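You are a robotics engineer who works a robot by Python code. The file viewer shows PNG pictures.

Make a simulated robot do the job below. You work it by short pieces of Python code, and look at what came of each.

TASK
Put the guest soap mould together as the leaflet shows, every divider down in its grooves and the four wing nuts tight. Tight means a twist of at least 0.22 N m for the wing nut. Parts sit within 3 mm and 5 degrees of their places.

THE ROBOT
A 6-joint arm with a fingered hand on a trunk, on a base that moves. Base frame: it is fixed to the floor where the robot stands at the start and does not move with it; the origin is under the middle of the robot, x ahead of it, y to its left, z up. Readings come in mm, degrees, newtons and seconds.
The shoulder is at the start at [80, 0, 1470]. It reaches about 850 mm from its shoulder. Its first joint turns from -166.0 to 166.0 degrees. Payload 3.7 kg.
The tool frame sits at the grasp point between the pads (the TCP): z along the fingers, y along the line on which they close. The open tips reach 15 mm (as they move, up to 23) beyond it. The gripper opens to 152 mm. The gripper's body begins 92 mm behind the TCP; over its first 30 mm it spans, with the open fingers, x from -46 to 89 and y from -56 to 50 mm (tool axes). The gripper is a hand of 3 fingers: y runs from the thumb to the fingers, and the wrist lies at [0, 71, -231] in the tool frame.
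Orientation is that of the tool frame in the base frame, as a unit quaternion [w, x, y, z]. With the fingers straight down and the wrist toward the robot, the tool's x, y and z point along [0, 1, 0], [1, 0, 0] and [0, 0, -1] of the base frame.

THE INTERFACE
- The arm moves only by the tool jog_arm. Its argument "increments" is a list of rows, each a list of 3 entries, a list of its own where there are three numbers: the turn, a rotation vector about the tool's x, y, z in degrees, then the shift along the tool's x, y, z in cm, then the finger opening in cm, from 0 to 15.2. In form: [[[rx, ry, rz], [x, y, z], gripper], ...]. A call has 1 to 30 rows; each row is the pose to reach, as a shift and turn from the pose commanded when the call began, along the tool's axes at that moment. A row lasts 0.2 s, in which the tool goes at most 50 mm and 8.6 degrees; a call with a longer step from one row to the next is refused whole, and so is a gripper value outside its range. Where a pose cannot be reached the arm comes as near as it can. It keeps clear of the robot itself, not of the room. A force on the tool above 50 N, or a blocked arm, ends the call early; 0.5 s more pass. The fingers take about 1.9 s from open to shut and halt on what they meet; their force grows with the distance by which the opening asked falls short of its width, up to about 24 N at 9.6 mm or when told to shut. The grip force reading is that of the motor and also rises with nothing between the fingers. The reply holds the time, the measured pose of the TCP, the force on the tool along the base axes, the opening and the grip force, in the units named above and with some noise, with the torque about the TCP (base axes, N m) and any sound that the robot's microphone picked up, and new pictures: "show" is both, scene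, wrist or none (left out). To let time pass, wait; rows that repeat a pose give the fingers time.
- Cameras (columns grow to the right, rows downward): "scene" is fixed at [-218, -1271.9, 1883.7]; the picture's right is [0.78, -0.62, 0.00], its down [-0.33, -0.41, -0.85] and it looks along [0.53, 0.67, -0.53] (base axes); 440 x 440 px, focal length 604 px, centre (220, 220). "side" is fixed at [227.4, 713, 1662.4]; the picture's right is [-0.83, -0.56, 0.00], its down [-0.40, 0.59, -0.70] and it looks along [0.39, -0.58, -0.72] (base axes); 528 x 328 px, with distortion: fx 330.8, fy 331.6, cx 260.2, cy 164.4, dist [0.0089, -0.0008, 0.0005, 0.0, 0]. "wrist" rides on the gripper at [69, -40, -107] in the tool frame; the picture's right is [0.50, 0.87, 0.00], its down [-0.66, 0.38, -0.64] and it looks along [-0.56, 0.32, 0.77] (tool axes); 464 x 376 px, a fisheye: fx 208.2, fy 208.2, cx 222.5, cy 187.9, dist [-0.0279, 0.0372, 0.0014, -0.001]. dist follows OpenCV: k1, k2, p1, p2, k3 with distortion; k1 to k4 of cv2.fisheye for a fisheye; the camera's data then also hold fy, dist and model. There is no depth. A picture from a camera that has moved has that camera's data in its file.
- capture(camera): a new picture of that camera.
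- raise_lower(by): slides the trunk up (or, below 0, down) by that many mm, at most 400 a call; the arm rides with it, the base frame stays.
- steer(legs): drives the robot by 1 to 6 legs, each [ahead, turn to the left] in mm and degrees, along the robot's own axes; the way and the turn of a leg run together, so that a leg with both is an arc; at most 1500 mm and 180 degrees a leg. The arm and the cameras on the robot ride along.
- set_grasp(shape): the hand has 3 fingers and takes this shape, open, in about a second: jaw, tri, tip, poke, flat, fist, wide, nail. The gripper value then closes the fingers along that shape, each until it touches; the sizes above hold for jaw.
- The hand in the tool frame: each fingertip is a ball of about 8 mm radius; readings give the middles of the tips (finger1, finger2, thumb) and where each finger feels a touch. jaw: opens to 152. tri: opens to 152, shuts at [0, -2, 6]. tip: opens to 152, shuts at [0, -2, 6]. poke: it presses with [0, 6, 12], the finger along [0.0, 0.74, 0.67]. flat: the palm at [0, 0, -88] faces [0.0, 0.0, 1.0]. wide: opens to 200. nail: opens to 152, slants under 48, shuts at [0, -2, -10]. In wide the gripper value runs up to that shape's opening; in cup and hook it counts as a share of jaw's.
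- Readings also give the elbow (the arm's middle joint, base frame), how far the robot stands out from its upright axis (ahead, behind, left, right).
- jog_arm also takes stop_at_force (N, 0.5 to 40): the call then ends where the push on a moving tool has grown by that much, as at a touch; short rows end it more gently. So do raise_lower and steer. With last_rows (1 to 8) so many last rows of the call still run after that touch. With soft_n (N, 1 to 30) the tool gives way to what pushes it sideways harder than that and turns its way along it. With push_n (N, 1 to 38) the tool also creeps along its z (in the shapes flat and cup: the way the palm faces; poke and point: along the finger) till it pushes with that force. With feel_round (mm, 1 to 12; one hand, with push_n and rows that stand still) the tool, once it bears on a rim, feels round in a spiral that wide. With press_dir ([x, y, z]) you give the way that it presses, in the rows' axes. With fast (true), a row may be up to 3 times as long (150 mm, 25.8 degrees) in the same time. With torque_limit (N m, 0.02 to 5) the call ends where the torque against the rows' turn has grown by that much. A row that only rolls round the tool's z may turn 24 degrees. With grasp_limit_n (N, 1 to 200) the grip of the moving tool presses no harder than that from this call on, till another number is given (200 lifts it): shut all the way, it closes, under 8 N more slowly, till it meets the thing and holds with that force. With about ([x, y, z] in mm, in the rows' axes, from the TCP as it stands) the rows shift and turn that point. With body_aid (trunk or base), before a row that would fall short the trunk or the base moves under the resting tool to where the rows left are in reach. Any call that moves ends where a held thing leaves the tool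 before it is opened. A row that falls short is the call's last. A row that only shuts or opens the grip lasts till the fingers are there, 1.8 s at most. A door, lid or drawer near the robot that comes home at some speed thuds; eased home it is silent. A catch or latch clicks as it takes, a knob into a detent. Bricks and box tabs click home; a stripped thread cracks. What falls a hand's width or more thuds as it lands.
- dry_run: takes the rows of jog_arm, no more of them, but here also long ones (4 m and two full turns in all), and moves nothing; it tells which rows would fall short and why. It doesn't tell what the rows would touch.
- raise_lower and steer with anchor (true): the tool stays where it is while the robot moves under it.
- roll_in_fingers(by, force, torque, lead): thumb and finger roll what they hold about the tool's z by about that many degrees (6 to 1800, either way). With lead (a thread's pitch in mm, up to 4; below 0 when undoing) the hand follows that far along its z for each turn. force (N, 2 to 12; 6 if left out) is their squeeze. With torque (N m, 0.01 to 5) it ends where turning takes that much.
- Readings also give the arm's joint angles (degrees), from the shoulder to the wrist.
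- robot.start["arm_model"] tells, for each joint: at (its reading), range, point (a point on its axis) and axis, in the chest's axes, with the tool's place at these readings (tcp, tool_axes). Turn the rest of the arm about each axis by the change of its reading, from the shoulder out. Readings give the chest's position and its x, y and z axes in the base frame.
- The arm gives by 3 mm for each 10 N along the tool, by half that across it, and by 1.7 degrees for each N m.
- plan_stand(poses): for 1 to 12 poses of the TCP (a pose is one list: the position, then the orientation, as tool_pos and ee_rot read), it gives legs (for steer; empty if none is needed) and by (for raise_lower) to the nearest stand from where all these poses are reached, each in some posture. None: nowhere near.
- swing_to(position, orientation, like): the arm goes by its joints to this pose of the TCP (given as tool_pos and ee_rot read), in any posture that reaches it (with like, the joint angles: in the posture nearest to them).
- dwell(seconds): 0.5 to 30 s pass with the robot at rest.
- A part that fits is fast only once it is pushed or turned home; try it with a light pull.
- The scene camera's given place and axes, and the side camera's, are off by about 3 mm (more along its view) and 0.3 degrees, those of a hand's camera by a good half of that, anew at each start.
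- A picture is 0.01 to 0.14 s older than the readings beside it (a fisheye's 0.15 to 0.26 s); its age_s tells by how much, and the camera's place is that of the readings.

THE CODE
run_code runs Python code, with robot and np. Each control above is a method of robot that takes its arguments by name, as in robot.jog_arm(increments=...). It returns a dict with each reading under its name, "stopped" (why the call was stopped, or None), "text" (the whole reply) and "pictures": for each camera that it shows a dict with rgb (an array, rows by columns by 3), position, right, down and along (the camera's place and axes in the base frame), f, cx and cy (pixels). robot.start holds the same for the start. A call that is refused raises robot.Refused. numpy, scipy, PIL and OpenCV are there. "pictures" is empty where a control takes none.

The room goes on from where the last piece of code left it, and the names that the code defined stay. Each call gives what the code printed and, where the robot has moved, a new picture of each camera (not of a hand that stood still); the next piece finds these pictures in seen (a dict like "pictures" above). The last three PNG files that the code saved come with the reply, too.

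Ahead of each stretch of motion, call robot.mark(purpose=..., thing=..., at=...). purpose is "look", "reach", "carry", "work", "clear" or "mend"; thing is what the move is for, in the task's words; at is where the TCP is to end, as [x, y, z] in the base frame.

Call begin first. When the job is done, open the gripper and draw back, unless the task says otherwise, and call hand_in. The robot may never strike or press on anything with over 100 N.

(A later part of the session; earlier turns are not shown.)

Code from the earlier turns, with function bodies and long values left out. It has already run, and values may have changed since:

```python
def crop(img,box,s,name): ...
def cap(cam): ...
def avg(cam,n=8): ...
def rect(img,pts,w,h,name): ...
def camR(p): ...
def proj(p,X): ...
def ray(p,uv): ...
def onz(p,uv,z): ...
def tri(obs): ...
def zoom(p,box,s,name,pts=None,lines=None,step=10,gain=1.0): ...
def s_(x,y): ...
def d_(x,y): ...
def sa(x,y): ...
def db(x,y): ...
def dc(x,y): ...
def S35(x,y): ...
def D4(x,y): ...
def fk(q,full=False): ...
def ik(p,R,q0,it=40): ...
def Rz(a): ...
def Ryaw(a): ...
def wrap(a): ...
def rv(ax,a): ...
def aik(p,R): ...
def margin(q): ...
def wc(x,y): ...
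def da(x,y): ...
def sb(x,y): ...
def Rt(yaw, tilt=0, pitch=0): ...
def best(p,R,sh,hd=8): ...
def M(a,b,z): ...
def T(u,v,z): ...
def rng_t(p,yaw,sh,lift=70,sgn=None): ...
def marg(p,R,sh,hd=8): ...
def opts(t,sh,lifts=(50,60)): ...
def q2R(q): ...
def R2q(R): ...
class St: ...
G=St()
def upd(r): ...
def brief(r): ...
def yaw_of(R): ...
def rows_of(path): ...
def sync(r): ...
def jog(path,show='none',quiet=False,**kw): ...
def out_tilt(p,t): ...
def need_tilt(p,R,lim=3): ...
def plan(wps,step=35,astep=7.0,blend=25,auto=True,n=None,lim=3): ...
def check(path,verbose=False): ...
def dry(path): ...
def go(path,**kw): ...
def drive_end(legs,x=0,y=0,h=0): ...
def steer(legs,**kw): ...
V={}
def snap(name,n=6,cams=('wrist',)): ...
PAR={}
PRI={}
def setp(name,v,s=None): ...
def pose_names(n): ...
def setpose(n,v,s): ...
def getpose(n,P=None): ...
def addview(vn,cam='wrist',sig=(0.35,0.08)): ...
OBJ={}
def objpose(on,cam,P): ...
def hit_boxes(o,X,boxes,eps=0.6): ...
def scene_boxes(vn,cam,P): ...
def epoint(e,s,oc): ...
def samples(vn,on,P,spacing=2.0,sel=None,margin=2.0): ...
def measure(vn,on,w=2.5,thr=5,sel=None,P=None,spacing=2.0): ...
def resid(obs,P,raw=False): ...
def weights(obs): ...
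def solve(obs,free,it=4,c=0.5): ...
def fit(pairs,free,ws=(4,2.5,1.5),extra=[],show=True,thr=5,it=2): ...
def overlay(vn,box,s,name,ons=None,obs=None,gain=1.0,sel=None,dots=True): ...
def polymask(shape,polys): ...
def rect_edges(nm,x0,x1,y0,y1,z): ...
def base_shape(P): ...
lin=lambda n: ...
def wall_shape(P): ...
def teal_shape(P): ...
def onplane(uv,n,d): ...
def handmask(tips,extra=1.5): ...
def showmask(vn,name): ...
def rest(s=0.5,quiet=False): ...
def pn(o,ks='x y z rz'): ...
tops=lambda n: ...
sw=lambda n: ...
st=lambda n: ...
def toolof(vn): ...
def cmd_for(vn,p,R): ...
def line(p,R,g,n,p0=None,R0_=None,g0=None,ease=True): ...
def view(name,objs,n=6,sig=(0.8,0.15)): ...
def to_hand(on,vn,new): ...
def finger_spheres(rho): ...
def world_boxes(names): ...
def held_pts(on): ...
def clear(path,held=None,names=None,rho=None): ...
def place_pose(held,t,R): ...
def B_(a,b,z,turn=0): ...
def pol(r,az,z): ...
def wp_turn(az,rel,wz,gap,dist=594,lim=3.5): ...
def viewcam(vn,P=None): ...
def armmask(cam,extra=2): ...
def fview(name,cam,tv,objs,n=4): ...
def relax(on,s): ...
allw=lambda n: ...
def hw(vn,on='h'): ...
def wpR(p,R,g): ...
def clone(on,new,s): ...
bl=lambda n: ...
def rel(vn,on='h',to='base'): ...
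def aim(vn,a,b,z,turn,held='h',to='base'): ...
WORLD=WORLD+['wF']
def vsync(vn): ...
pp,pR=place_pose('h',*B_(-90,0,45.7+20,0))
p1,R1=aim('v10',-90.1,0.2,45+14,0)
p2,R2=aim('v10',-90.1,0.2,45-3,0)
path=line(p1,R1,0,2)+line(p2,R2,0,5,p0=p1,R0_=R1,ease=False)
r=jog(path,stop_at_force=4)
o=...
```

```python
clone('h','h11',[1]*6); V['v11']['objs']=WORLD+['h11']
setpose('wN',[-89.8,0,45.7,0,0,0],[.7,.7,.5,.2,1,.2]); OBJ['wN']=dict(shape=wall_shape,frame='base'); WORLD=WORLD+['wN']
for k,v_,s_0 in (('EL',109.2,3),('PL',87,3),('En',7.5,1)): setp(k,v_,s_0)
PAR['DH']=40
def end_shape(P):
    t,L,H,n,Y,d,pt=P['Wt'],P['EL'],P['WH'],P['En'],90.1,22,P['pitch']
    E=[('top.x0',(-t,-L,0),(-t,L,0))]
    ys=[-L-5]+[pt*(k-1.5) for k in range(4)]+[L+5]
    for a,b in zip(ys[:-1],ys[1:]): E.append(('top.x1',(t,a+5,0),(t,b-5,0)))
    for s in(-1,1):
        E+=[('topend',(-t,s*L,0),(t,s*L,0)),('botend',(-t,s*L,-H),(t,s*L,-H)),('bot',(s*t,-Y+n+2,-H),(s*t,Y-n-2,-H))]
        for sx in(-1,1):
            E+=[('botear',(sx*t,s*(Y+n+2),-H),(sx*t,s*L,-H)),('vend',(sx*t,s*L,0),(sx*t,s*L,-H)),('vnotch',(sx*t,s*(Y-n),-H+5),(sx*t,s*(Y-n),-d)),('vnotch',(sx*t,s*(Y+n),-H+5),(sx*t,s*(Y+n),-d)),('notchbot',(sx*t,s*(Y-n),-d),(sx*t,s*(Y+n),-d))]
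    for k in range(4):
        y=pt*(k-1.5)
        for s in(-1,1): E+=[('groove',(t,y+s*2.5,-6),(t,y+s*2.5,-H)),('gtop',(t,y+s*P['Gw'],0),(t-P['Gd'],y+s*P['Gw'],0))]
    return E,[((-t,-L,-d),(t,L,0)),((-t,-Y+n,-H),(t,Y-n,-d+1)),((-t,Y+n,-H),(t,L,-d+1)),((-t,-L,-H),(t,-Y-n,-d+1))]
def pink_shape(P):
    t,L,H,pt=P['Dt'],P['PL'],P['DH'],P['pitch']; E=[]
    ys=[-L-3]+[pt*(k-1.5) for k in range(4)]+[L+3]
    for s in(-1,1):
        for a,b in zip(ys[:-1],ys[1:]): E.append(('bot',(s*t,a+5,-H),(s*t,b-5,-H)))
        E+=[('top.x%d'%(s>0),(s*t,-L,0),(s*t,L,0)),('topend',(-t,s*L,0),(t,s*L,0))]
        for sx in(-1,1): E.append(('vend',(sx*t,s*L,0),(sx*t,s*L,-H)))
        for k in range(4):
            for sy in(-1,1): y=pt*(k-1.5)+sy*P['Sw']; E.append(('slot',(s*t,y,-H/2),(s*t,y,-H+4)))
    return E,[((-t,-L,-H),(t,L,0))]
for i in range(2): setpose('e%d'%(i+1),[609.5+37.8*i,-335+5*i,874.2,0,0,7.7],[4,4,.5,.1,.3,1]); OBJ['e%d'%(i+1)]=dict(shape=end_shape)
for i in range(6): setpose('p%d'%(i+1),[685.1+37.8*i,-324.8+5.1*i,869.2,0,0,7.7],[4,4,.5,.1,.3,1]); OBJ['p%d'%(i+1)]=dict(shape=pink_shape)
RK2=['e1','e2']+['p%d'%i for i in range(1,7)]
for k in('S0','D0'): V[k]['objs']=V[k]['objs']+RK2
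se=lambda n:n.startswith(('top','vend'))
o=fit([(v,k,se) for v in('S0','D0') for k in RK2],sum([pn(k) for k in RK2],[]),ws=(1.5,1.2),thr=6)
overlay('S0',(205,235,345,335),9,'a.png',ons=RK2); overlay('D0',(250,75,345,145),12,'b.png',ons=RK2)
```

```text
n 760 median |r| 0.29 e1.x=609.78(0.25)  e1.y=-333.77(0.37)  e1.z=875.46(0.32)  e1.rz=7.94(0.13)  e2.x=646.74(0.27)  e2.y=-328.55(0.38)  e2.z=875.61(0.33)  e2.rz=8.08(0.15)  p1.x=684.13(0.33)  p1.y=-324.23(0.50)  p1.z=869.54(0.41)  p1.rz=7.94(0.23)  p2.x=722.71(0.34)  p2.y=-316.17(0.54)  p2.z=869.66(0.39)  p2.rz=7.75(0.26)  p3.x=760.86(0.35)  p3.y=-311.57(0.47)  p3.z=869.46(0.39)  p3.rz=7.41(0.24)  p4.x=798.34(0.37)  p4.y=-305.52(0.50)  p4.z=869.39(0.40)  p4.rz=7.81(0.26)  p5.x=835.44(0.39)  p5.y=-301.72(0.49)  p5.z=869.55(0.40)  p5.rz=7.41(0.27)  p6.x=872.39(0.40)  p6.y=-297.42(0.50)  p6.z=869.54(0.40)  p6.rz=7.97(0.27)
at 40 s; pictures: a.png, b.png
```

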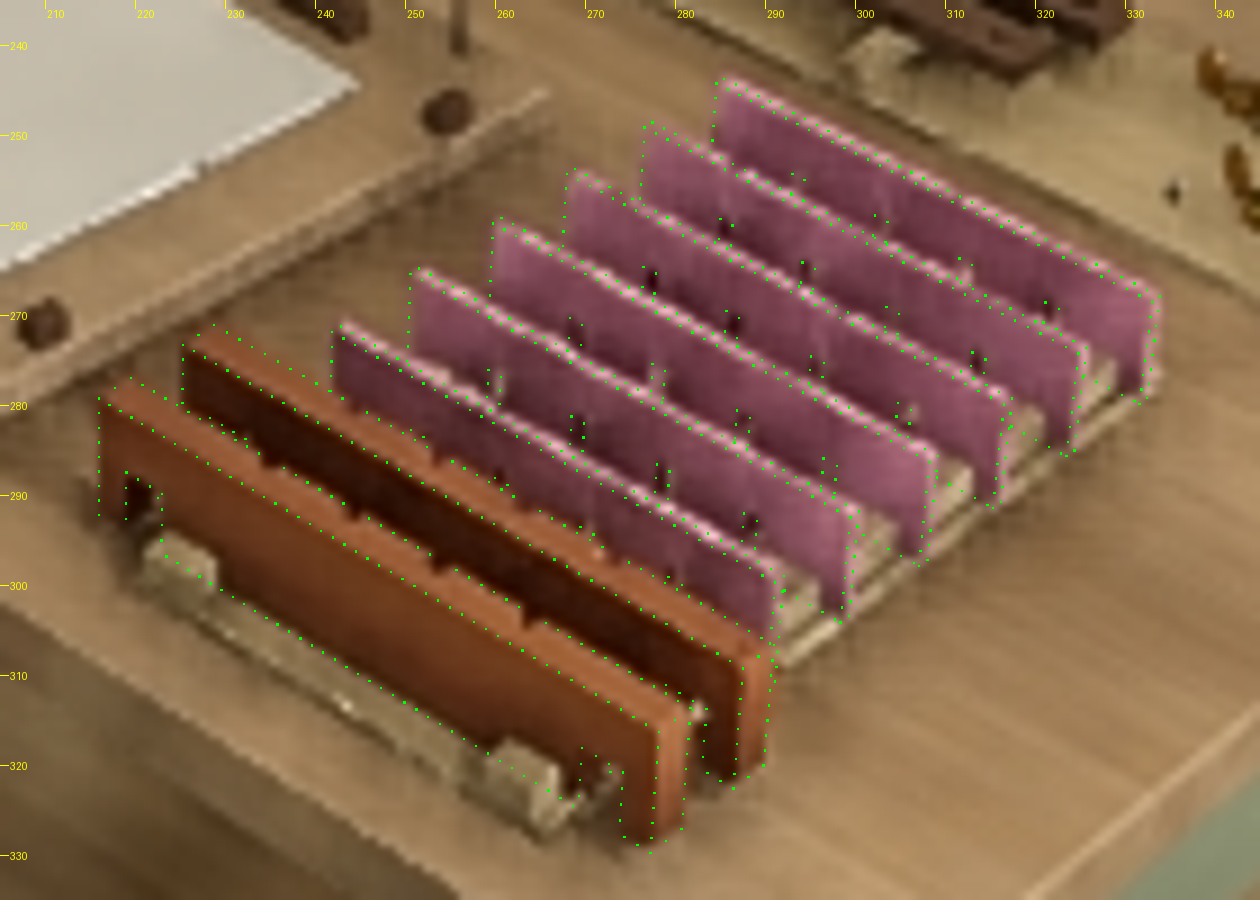

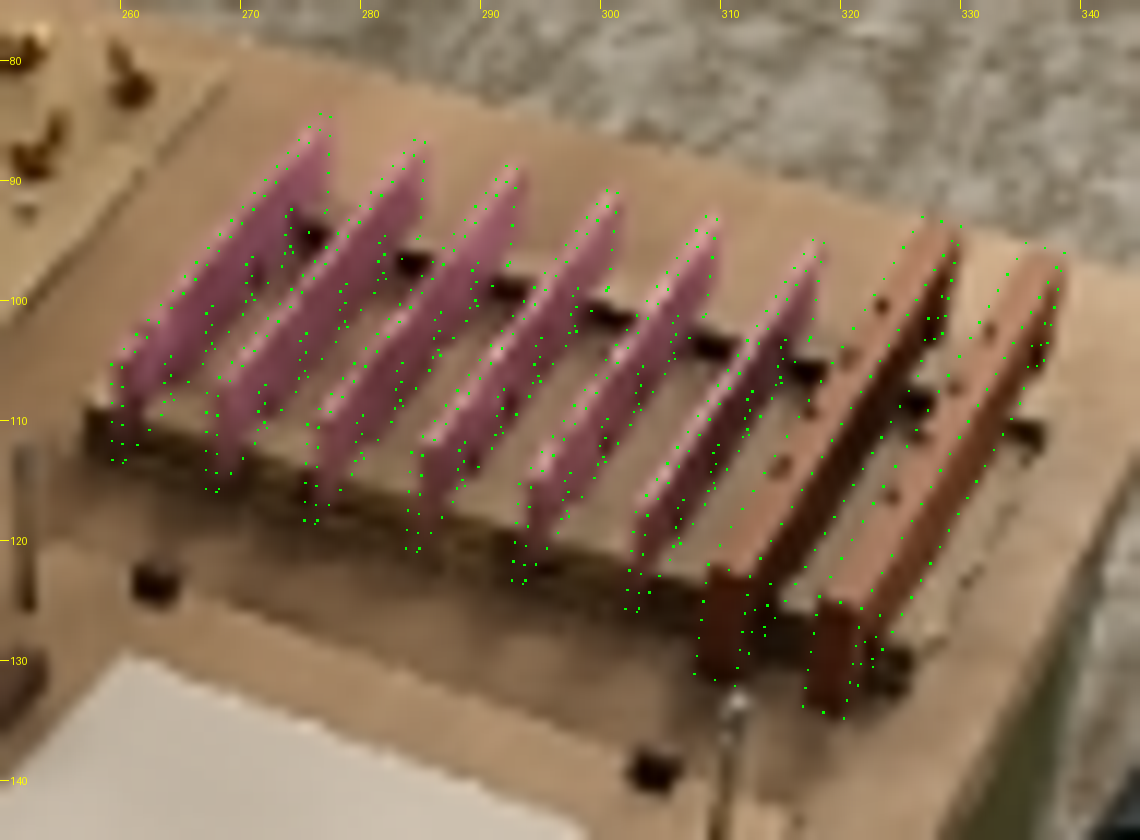

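```python
WORLD=WORLD+RK2; EXTRA=[]
robot.mark(purpose='clear',thing='second side wall',at=list(G.p+[0,0,40]))
r=jog([(G.p,G.R,5.0)],quiet=True)
t,R=getpose('e2'); n=R[:,0]; tp=t-5*n
robot.mark(purpose='reach',thing='first end wall',at=[tp[0],tp[1],871])
path=plan([(G.p+[0,0,58],121,5.0),([642,-170,940],92,3.8),([tp[0],tp[1]+10,925],69,3.3),([tp[0],tp[1],903],67.9,3.3)],blend=30)
clear(path)
if check(path)>1:
    r=go(path); rest(); view('v12',WORLD)
    sp=lambda n:n.startswith(('top','vend','slot','gtop'))
    overlay('v12',(0,0,464,330),3,'a.png',ons=RK2+['base','wN','wF'])
```

```text
8:wN/h 11:wN/h 29:wN/h 35:wN/h 32:stud/h 23:stud/h 25:stud/h 40:stud/h 43:e2/h 39:e2/h 36:e2/h 24:e2/h 15:e2/h
rows 13 min margin 20.6
t 44.0 stop None pos [639.0, -326.9, 901.6] yaw 67.85 zax [-0.01  0.01 -1.  ] F [-1.0, 0.9, -0.2] T [0.06, 0.0, 0.03] gap 33.6 gf 0.0
    fingertips: [[22.3, 13.3, 5.7], [-21.9, 13.1, 6.9], [0.5, -24.4, 6.0]] | joint angles: [41.2, 20.6, 0.0, 70.6, -39.3, -84.5, -99.1] | joints allow a turn about the tool's z of: [280.0, -60.0] | chest position: [237.6, -51.1, 1469.9]
    cmd-meas [ 2.79 -2.36  1.4 ] [-0.29 -0.29  0.05]
t 44.5 stop None pos [640.0, -326.4, 902.1] yaw 67.85 zax [-0.  0. -1.] F [-0.5, 0.6, 0.3] T [-0.01, -0.04, 0.01] gap 33.6 gf 0.1
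    mean force: [0.14, -0.11, -0.01] | fingertips: [[22.3, 13.3, 5.7], [-21.9, 13.1, 6.9], [0.5, -24.4, 6.0]] | joint angles: [41.2, 20.6, 0.0, 70.6, -39.3, -84.4, -99.1] | chest position: [237.7, -51.4, 1469.9]
at 44 s; pictures: scene, wrist, side, a.png
```

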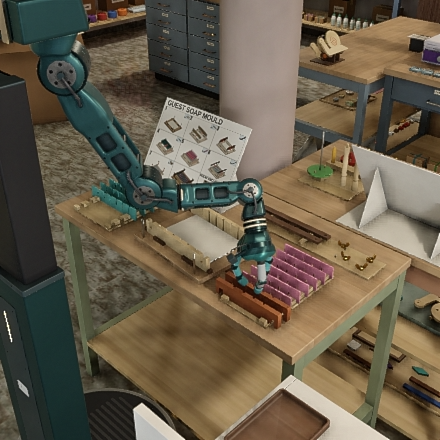

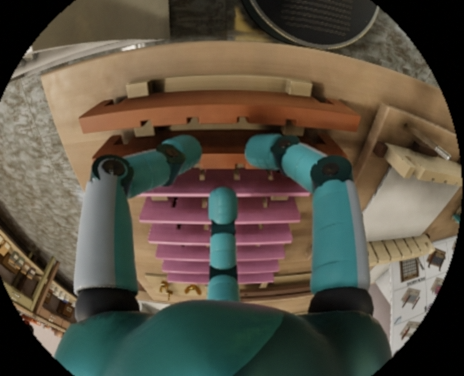

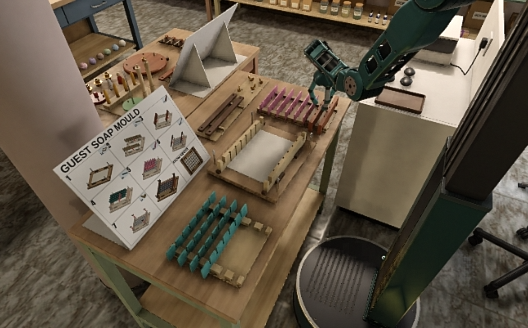

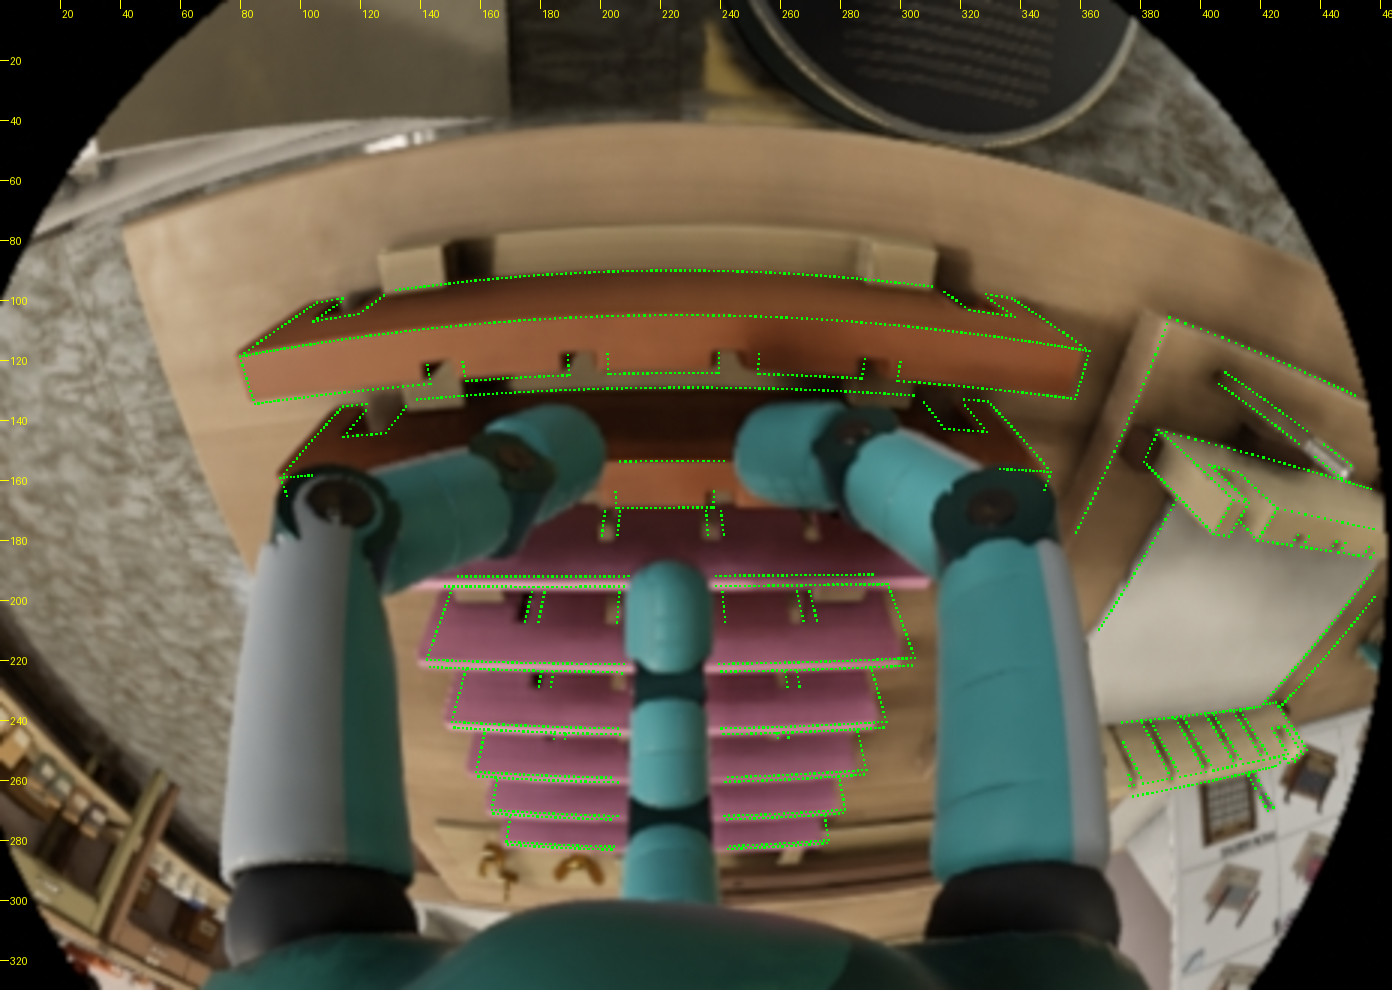

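```python
for k in RK2: relax(k,[2,2,0.5,.1,.5,.5])
for k in RK2[:2]: PRI[k+'.z']=(874.2,0.4)
for k in RK2[2:]: PRI[k+'.z']=(869.2,0.4)
o=fit([('v12','base',bl),('v12','wF',sw),('v12','wN',sw)],pose_names('Vv12'),ws=(3,2),thr=5,show='all')
se2=lambda n:n.startswith(('top','vend','gtop','vnotch'))
PR=[('v12','base',bl),('v12','wF',sw),('v12','wN',sw)]+[('v12',k,se2) for k in RK2[:2]]+[('v12',k,sp) for k in RK2[2:]]
o=fit(PR,pose_names('Vv12')+sum([pn(k) for k in RK2],[])+['EL','PL'],ws=(3,2,1.5),thr=5,show='all')
overlay('v12',(60,70,380,300),4.3,'a.png',ons=RK2,obs=o)
pt,Rt_=toolof('v12'); t,R=getpose('e2'); print(R.T@(pt-t),yaw_of(Rt_))
```

```text
n 180 median |r| 0.18 Vv12.x=-1.27(0.20)  Vv12.y=-0.29(0.49)  Vv12.z=0.95(0.43)  Vv12.rx=-0.07(0.06)  Vv12.ry=0.04(0.08)  Vv12.rz=-0.13(0.05)
n 1191 median |r| 0.24 Vv12.x=-1.25(0.19)  Vv12.y=0.96(0.33)  Vv12.z=-0.26(0.19)  Vv12.rx=0.04(0.03)  Vv12.ry=0.01(0.06)  Vv12.rz=-0.18(0.05)  e1.x=608.63(0.20)  e1.y=-334.65(0.33)  e1.z=874.04(0.23)  e1.rz=7.59(0.06)  e2.x=646.13(0.22)  e2.y=-329.72(0.34)  e2.z=874.41(0.24)  e2.rz=7.61(0.09)  p1.x=684.70(0.41)  p1.y=-324.45(0.32)  p1.z=869.24(0.37)  p1.rz=7.60(0.15)  p2.x=721.30(0.37)  p2.y=-315.22(0.32)  p2.z=869.80(0.28)  p2.rz=7.46(0.16)  p3.x=760.83(0.45)  p3.y=-314.70(0.31)  p3.z=869.19(0.27)  p3.rz=7.79(0.20)  p4.x=798.47(0.71)  p4.y=-300.89(0.47)  p4.z=869.15(0.34)  p4.rz=7.53(0.28)  p5.x=837.68(0.73)  p5.y=-304.22(0.40)  p5.z=869.64(0.31)  p5.rz=7.60(0.32)  p6.x=872.54(0.84)  p6.y=-300.42(0.42)  p6.z=869.13(0.32)  p6.rz=7.56(0.35)  EL=109.94(0.16)  PL=87.75(0.19)
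[-6.99  2.58 27.44] 67.67477981452693
at 44 s; pictures: a.png
```

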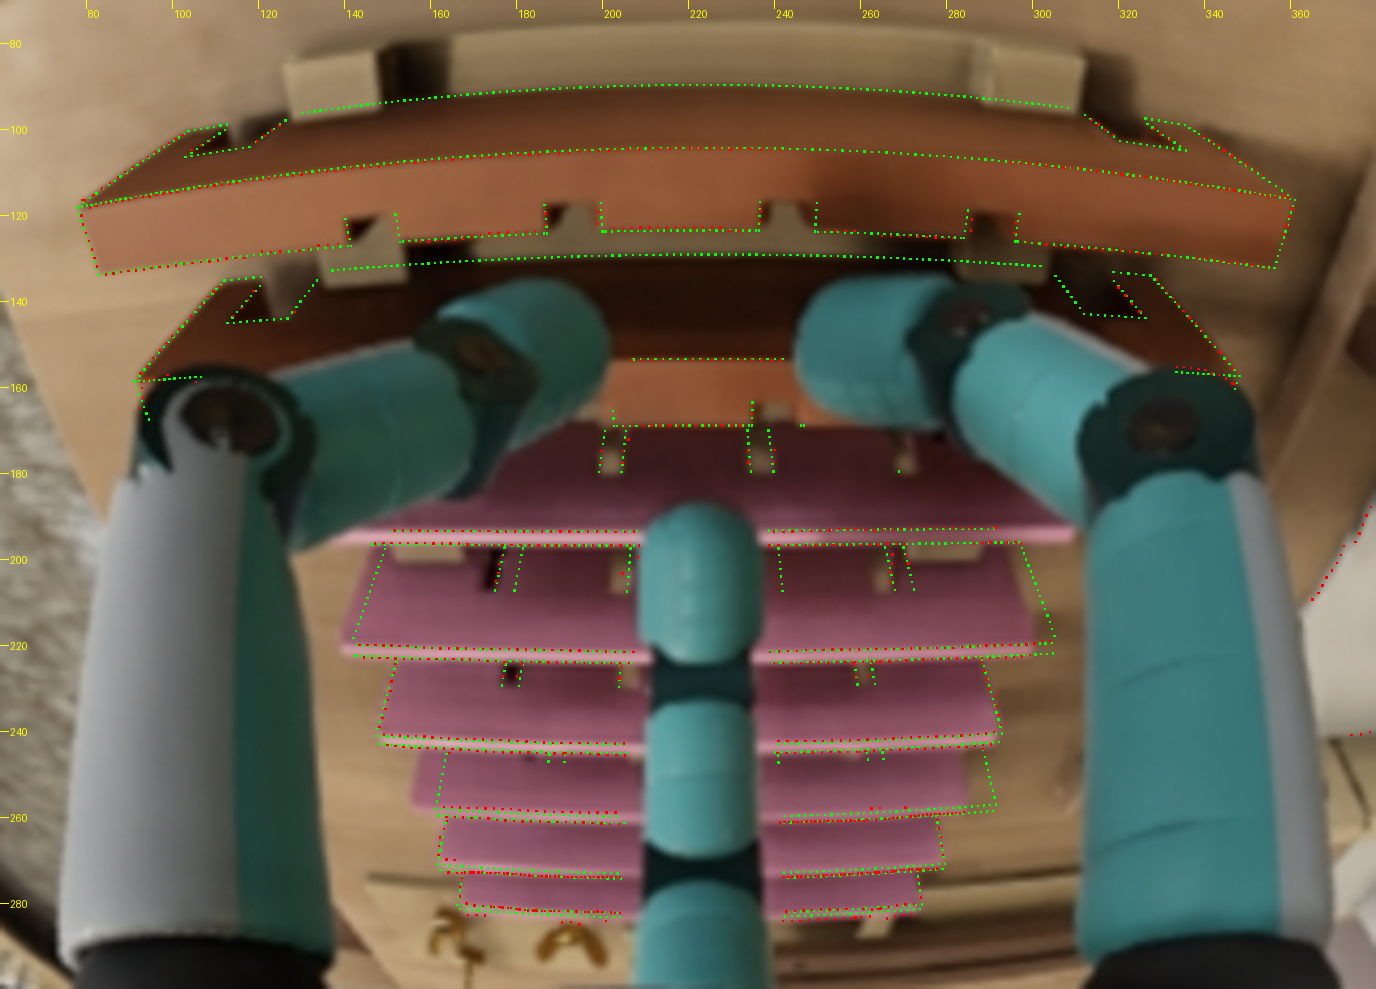

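```python
PAR['EL']=109.6; PAR['PL']=87.3
for i in range(6): setpose('p%d'%(i+1),[684.2+37.7*i,-324.6+5.03*i,869.2,0,0,7.6],[1.5,1,.4,.1,.5,.3])
vsync('v12'); n=R[:,0]
Rg=Ryaw(PAR['e2.rz']+60); tp=t-4.4*n+[0,0,-3.5]
path=line(tp+[0,0,19],Rg,3.3,1)+line(tp,Rg,3.3,3,p0=tp+[0,0,19],R0_=Rg)
r=jog(path,stop_at_force=5)
if not r['stopped']:
    tp2=t-7.5*n+[0,0,-4]
    r=jog([(0.5*(tp+tp2),Rg,2.2),(tp2,Rg,1.0),(tp2,Rg,1.0),(tp2,Rg,1.0),(tp2,Rg,1.0)])
```

```text
t 46.1 stop None pos [643.0, -332.9, 871.3] yaw 67.27 zax [ 0.  0. -1.] F [0.0, 0.0, 0.8] T [0.03, 0.0, -0.04] gap 33.6 gf 0.0
    fingertips: [[22.3, 13.3, 5.7], [-21.9, 13.1, 6.9], [0.5, -24.4, 6.0]] | joint angles: [41.4, 22.6, 0.0, 60.7, -40.2, -78.1, -93.3] | joints allow a turn about the tool's z of: [50.0, -60.0] | chest position: [237.6, -51.3, 1469.9]
    cmd-meas [-1.23  2.59 -0.39] [-0.07  0.25  0.35]
t 47.6 stop None pos [638.8, -331.7, 870.6] yaw 67.40 zax [ 0.  0. -1.] F [0.5, 0.6, -0.5] T [0.01, -0.05, 0.0] gap 19.1 gf 16.6
    mean force: [0.72, -0.14, -0.11] | fingertips: [[8.8, 5.8, 3.6], [-17.5, 9.9, 5.7], [-0.6, -10.0, 2.9]] | touch: [[3.2, 8.4, 6.2], [-11.0, 7.1, 5.6], [-5.1, -7.1, 2.9]] | joint angles: [41.7, 22.0, 0.0, 61.4, -40.1, -78.0, -93.7] | joints allow a turn about the tool's z of: [60.0, -60.0] | chest position: [237.9, -51.3, 1469.9]
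    cmd-meas [-0.1   0.98 -0.19] [-0.07  0.25  0.21]
at 48 s; pictures: scene, wrist, side
```

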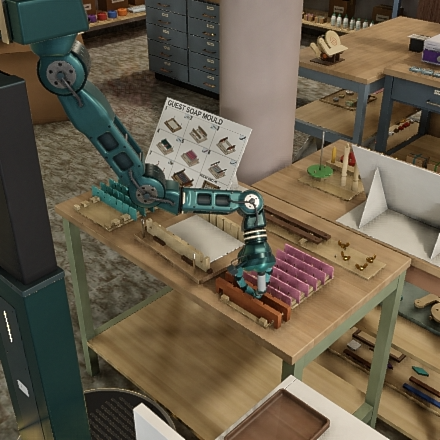

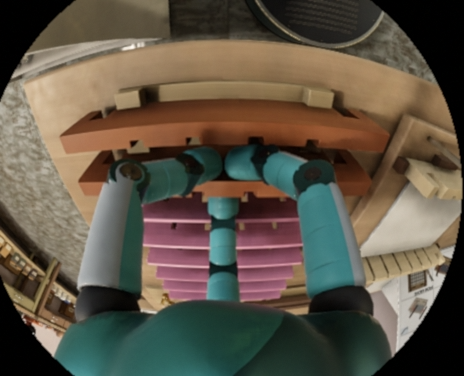

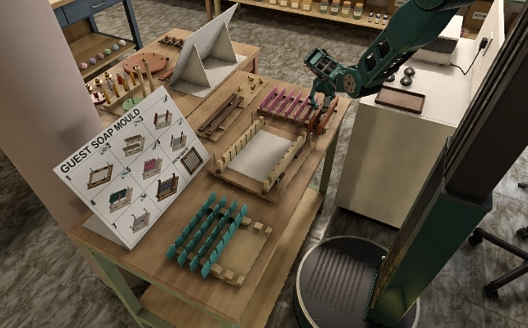

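```python
robot.mark(purpose='carry',thing='first end wall',at=[708,-132,883])
r=jog(line(G.p+[0,0,22],G.R,1.0,3),stop_at_force=8)
WORLD.remove('e2')
view('v13',WORLD+['h']); fview('s13','scene','v13',WORLD+['h']); fview('d13','side','v13',WORLD+['h'])
def grabbed(on,vn,dz):
    setpose('tmp',[PAR[on+'.x'],PAR[on+'.y'],PAR[on+'.z']+dz,0,0,PAR[on+'.rz']],[3]*6); OBJ['tmp']=dict(shape=OBJ[on]['shape']); to_hand('tmp',vn,'h')
grabbed('e2','v13',22)
alle=lambda n:not n.startswith(('groove','notchbot'))
o=fit([('v13','h',alle)],pose_names('h'),ws=(4,3,2,1.2),thr=4); print(hw('v13'))
overlay('v13',(50,90,400,230),4,'a.png',ons=['h'],obs=o,gain=1.3); overlay('s13',(205,235,345,335),8,'b.png',ons=['h'])
```

```text
t 48.9 stop None pos [639.7, -332.1, 893.6] yaw 67.40 zax [ 0. -0. -1.] F [-0.8, -0.2, 0.0] T [0.0, 0.05, -0.04] gap 18.7 gf 21.7
    fingertips: [[7.0, 3.7, 1.5], [-18.2, 10.2, 6.7], [0.2, -7.1, 0.9]] | touch: [[1.8, 5.9, 8.2], [-13.2, 8.4, 5.6], [-3.9, -3.4, 1.0]] | joint angles: [41.7, 21.1, 0.0, 67.9, -39.6, -82.3, -97.4] | joints allow a turn about the tool's z of: [80.0, -60.0] | chest position: [237.6, -51.3, 1469.9]
    cmd-meas [-1.    1.38 -1.19] [0.04 0.22 0.21]
n 155 median |r| 0.25 h.x=-6.41(0.13)  h.y=6.86(0.12)  h.z=-5.26(0.10)  h.rx=-183.29(0.08)  h.ry=-4.69(0.19)  h.rz=152.29(0.07)
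(array([ 648.86, -328.16,  897.24]), array([-3.36,  4.44,  5.08]))
at 49 s; pictures: scene, wrist, side, a.png, b.png
```

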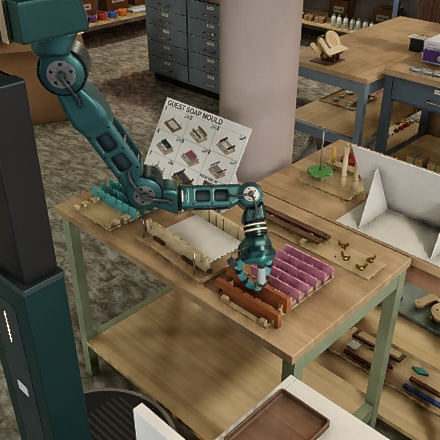

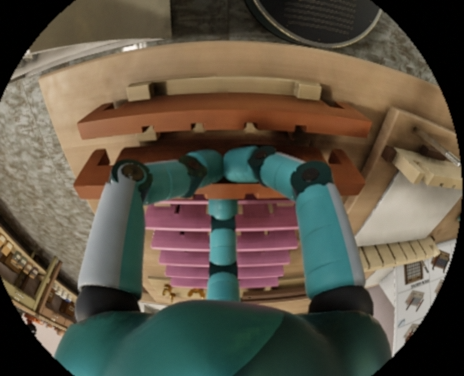

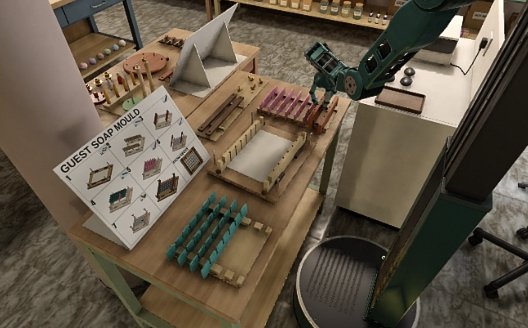

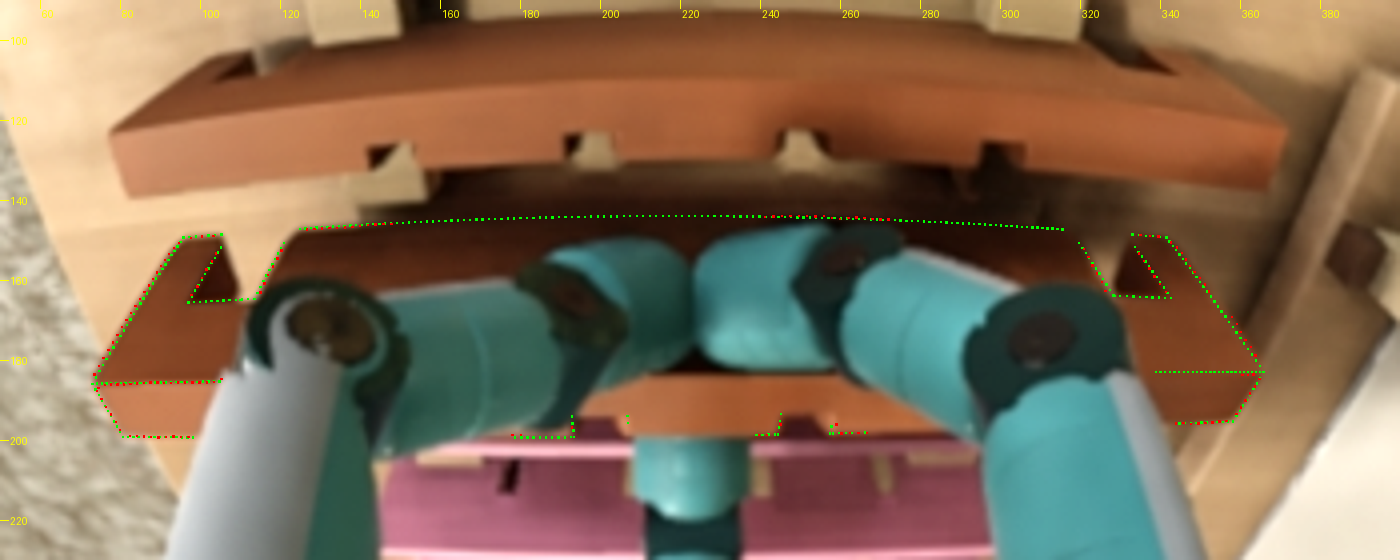

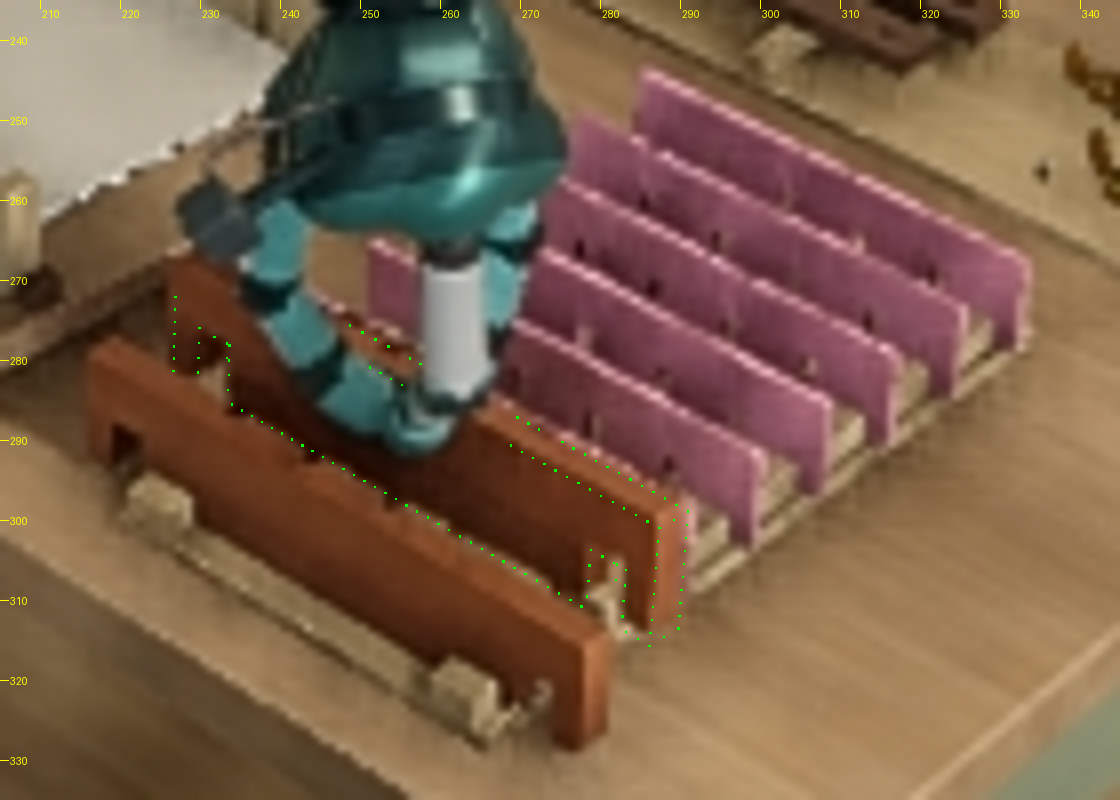

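```python
o=fit([('v13','h',alle),('s13','h',alle),('d13','h',alle)],pose_names('h'),ws=(2,1.2),thr=4); print(hw('v13'))
pp,pR=place_pose('h',*B_(0,-124.1,99,90)); print(pp,yaw_of(pR),pR[:,2])
path=plan([(G.p+[0,0,45],70,1.0),([670,-270,955],105,1.0),wpR(pp+[-2,-12,32],pR,1.0),wpR(pp+[0,0,22],pR,1.0),wpR(pp,pR,1.0)],blend=25)
m=check(path,True); clear(path,'h')
```

```text
n 248 median |r| 0.29 h.x=-6.23(0.12)  h.y=6.87(0.11)  h.z=-5.41(0.10)  h.rx=-183.32(0.07)  h.ry=-4.62(0.19)  h.rz=152.28(0.06)
(array([ 648.69, -328.08,  897.39]), array([-3.39,  4.37,  5.09]))
[ 711.75 -132.19  933.37] 155.71311578729942 [-0.06  0.08 -1.  ]
[ 639. -331.  909.] 69 tilt 0 1.0 [  42.   20.   72.  -39.  -85. -101.]
[ 642. -324.  935.] 74 tilt 0 1.0 [  41.   19.   80.  -38.  -87. -108.]
[ 648. -313.  942.] 80 tilt 0 1.0 [  39.   17.   84.  -37.  -86. -113.]
[ 654. -301.  946.] 87 tilt 0 1.0 [  38.   16.   87.  -35.  -84. -119.]
[ 660. -289.  949.] 94 tilt 0 1.0 [  37.   15.   90.  -33.  -82. -124.]
[ 666. -277.  952.] 101 tilt 0 1.0 [  35.   14.   92.  -31.  -80. -129.]
[ 672. -263.  955.] 107 tilt 0 1.0 [  34.   13.   94.  -29.  -79. -134.]
[ 677. -247.  957.] 114 tilt 1 1.0 [  32.   12.   96.  -26.  -78. -139.]
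[ 682. -231.  958.] 121 tilt 2 1.0 [  31.   11.   97.  -23.  -77. -144.]
[ 688. -214.  960.] 128 tilt 3 1.0 [  29.   11.   98.  -19.  -77. -149.]
[ 693. -197.  961.] 134 tilt 3 1.0 [  28.   11.   99.  -16.  -76. -154.]
[ 698. -181.  962.] 141 tilt 4 1.0 [  27.   10.  100.  -12.  -76. -159.]
[ 703. -164.  964.] 148 tilt 5 1.0 [  25.   11.  100.   -8.  -76. -164.]
[ 709. -145.  963.] 154 tilt 6 1.0 [  24.   11.  100.   -4.  -75. -169.]
[ 712. -132.  945.] 156 tilt 6 1.0 [  22.   10.   97.   -4.  -72. -168.]
[ 712. -132.  933.] 156 tilt 6 1.0 [  22.   10.   94.   -5.  -69. -168.]
rows 16 min margin 3.1
15:e1/h 21:e1/p 25:e1/p 29:e1/p 32:e1/p 36:e1/p 37:wN/p 34:stud/p 27:stud/p 21:stud/p 17:stud/p 15:stud/p 15:stud/p 15:stud/p 10:stud/p 8:wF/p
at 49 s; pictures: none, as the robot has not moved
```

```python
r=go(path)
def look(name,fixed=('side','scene'),held=True,dwell=True):
    if dwell: rest(quiet=True)
    ob=WORLD+(['h'] if held else [])
    view(name,ob)
    for c in fixed: fview(name+c[1],c,name,ob)   # 'i' side, 'c' scene
if not r['stopped']:
    look('v14')
    A=[('v14','base',bl),('v14','wF',allw),('v14','wN',allw)]
    o=fit(A,pose_names('Vv14'),ws=(3,2),thr=5,show='all')
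    o=fit(A+[('v14','h',alle),('v14i','h',alle),('v14c','h',alle)],pose_names('h')+pose_names('Vv14')+pn('wF','x y ry rz')+pn('wN','x y ry rz'),ws=(2,1.2),thr=4,show='all')
    print(rel('v14')); overlay('v14',(0,0,464,330),3,'a.png',ons=['h','base','wF','wN'],obs=o); overlay('v14c',(170,200,280,295),10,'b.png',ons=['h','wN','wF']); overlay('v14i',(235,90,330,170),10,'c.png',ons=['h','wN','wF'])
```

```text
t 52.6 stop None pos [712.0, -133.3, 934.5] yaw 155.47 zax [-0.06  0.08 -0.99] F [0.1, 0.2, -1.0] T [0.0, -0.04, 0.0] gap 18.7 gf 21.6
    fingertips: [[7.0, 3.7, 1.5], [-18.2, 10.2, 6.7], [0.2, -7.1, 0.9]] | touch: [[2.2, 6.5, 7.6], [-14.0, 7.8, 6.0], [-3.9, -4.2, 0.2]] | joint angles: [22.3, 9.7, 0.0, 94.6, -4.3, -69.5, -168.0] | joints allow a turn about the tool's z of: [100.0, 0.0] | chest position: [237.7, -51.6, 1469.9]
    cmd-meas [-0.25  1.11 -1.13] [-0.11  0.24  0.26]
n 520 median |r| 0.35 Vv14.x=-0.96(0.15)  Vv14.y=1.43(0.06)  Vv14.z=1.10(0.11)  Vv14.rx=-0.15(0.04)  Vv14.ry=0.14(0.06)  Vv14.rz=-0.02(0.03)
n 878 median |r| 0.25 h.x=-6.45(0.13)  h.y=7.43(0.12)  h.z=-5.33(0.09)  h.rx=-184.44(0.08)  h.ry=-5.72(0.21)  h.rz=152.70(0.07)  Vv14.x=-1.40(0.19)  Vv14.y=1.63(0.09)  Vv14.z=1.84(0.18)  Vv14.rx=-0.27(0.04)  Vv14.ry=0.02(0.07)  Vv14.rz=-0.03(0.05)  wF.x=90.13(0.15)  wF.y=1.23(0.18)  wF.ry=0.20(0.29)  wF.rz=179.99(0.06)  wN.x=-90.35(0.15)  wN.y=0.12(0.16)  wN.ry=0.69(0.28)  wN.rz=-0.09(0.06)
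(array([   0.55, -124.9 ,  101.58]), array([-1.28,  1.21, 89.41]))
at 53 s; pictures: scene, wrist, side, a.png, b.png, c.png
```

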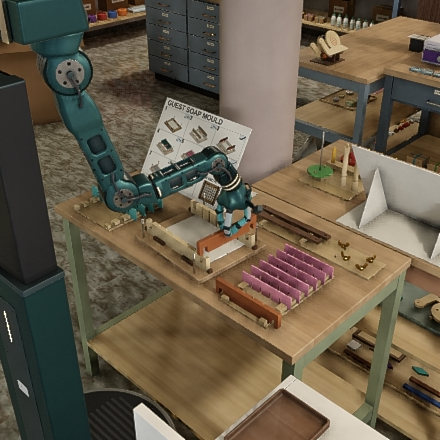

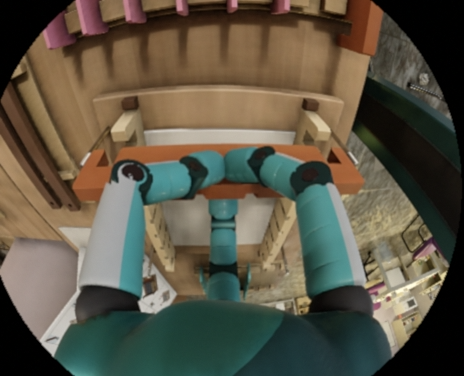

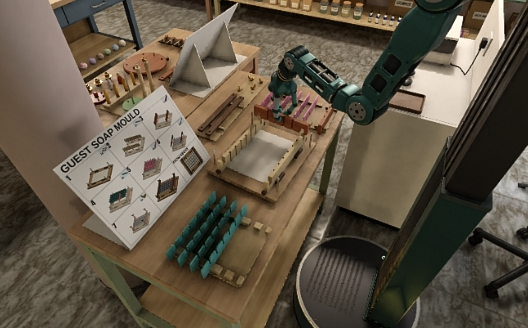

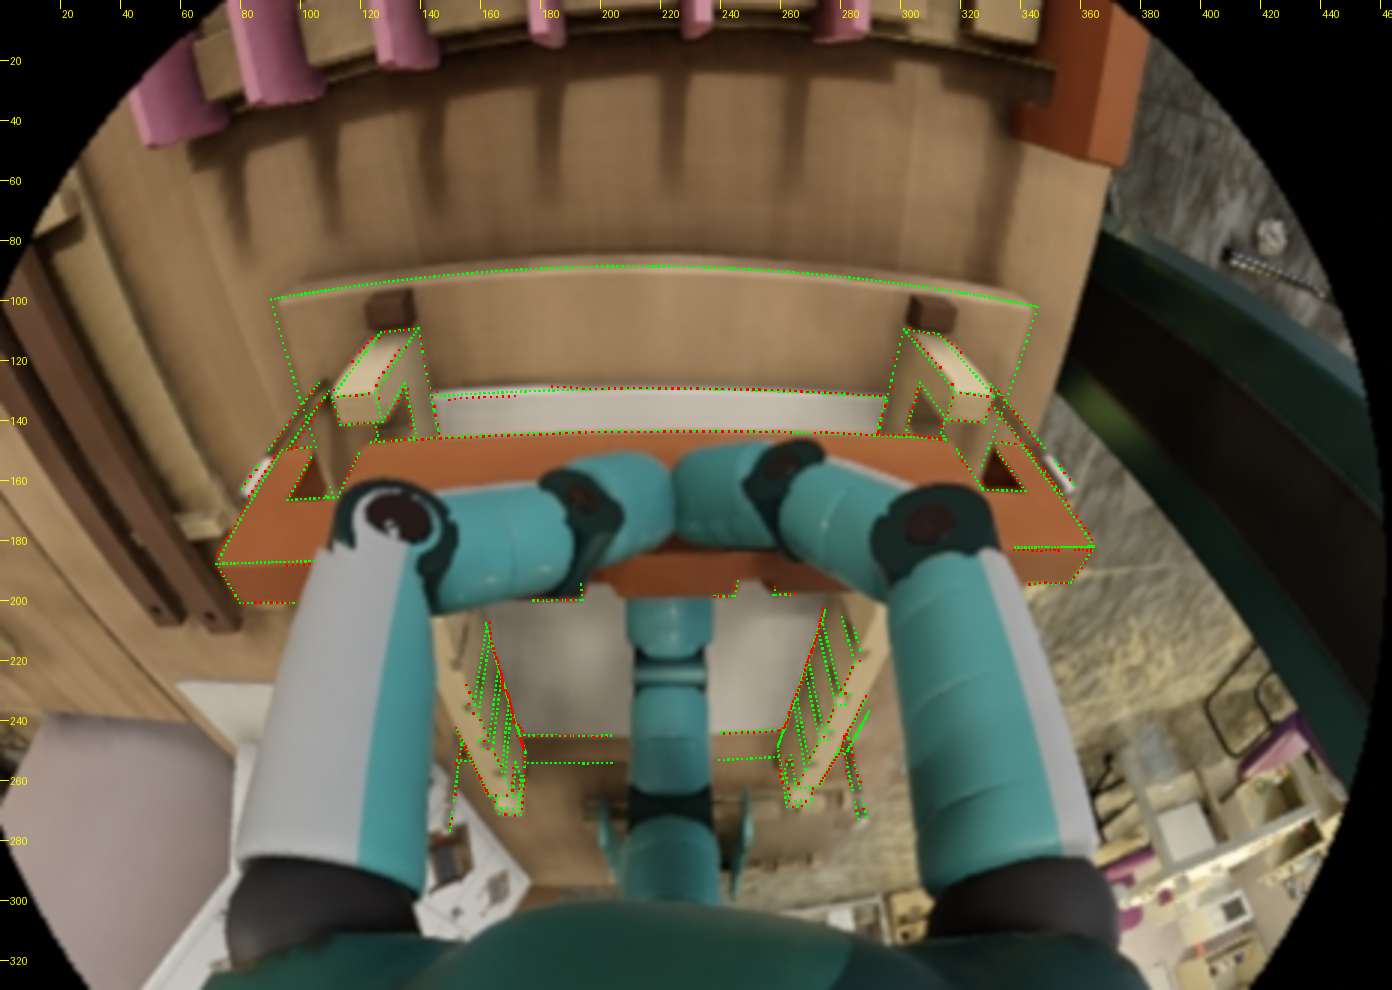

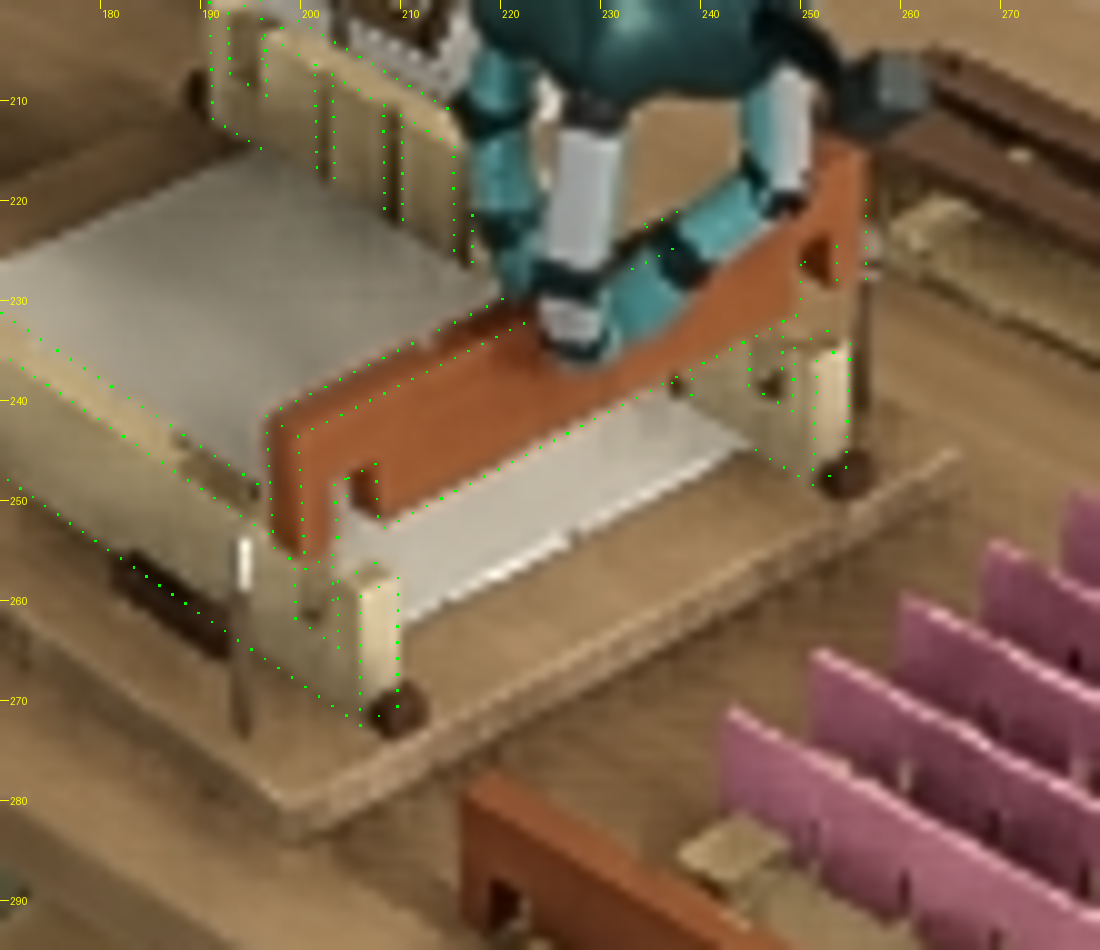

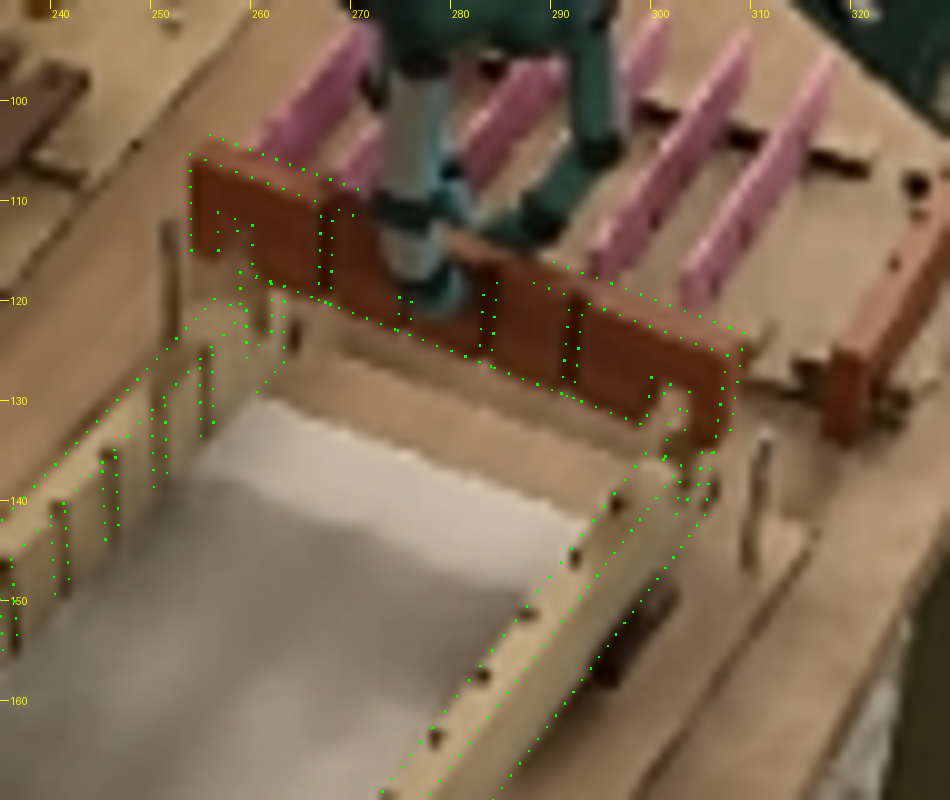

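```python
vsync('v14')
p1,R1=aim('v14',-0.1,-123.6,96,90.2); p2,R2=aim('v14',-0.1,-123.6,43,90.2)
path=line(p1,R1,1.0,2)+line(p2,R2,1.0,11,p0=p1,R0_=R1,ease=False); check(path)
r=jog(path,stop_at_force=5)
look('v15',fixed=())
A=[('v15','base',bl),('v15','wF',allw),('v15','wN',allw)]
o=fit(A,pose_names('Vv15'),ws=(3,2),thr=5,show=False)
o=fit(A+[('v15','h',alle)],pose_names('h')+pose_names('Vv15'),ws=(3,2,1.2),thr=4,show='all')
print(rel('v15'),G.last['text'].split('mean force')[1][:30]); overlay('v15',(0,40,464,330),3,'a.png',ons=['h','base','wF','wN'],obs=o)
```

```text
rows 13 min margin 3.2
t 56.5 stop stopped in row 13: the force on the tool changed by as much as was asked; the commanded pose now lies on the row's line, as far along as the tool got pos [711.0, -133.1, 878.9] yaw 156.46 zax [-0.09  0.1  -0.99] F [-0.4, 0.1, 0.2] T [0.0, 0.01, 0.0] gap 19.0 gf 22.1
    fingertips: [[7.0, 3.7, 1.5], [-18.2, 10.2, 6.7], [0.2, -7.1, 0.9]] | touch: [[1.9, 4.6, 7.7], [-14.4, 8.3, 5.3], [-3.0, -4.2, 0.9]] | joint angles: [22.8, 10.7, 0.0, 81.6, -3.1, -58.9, -168.7] | joints allow a turn about the tool's z of: [130.0, 0.0] | chest position: [237.7, -51.1, 1469.9] | stopped in row 13: the force on the tool changed by as much as was asked; the commanded pose now lies on the row's line, as far along as the tool got
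    cmd-meas [0. 0. 0.] [0. 0. 0.]
n 589 median |r| 0.24 h.x=-6.33(0.13)  h.y=7.36(0.15)  h.z=-5.61(0.10)  h.rx=-184.73(0.10)  h.ry=-5.23(0.24)  h.rz=152.80(0.10)  Vv15.x=-0.27(0.10)  Vv15.y=-0.20(0.05)  Vv15.z=2.25(0.07)  Vv15.rx=-0.22(0.03)  Vv15.ry=-0.12(0.04)  Vv15.rz=-0.06(0.03)
(array([  -0.23, -124.87,   45.91]), array([-0.28, -0.45, 90.15])) : [0.22, -0.02, 0.27]
ft_torqu
at 57 s; pictures: scene, wrist, side, a.png
```

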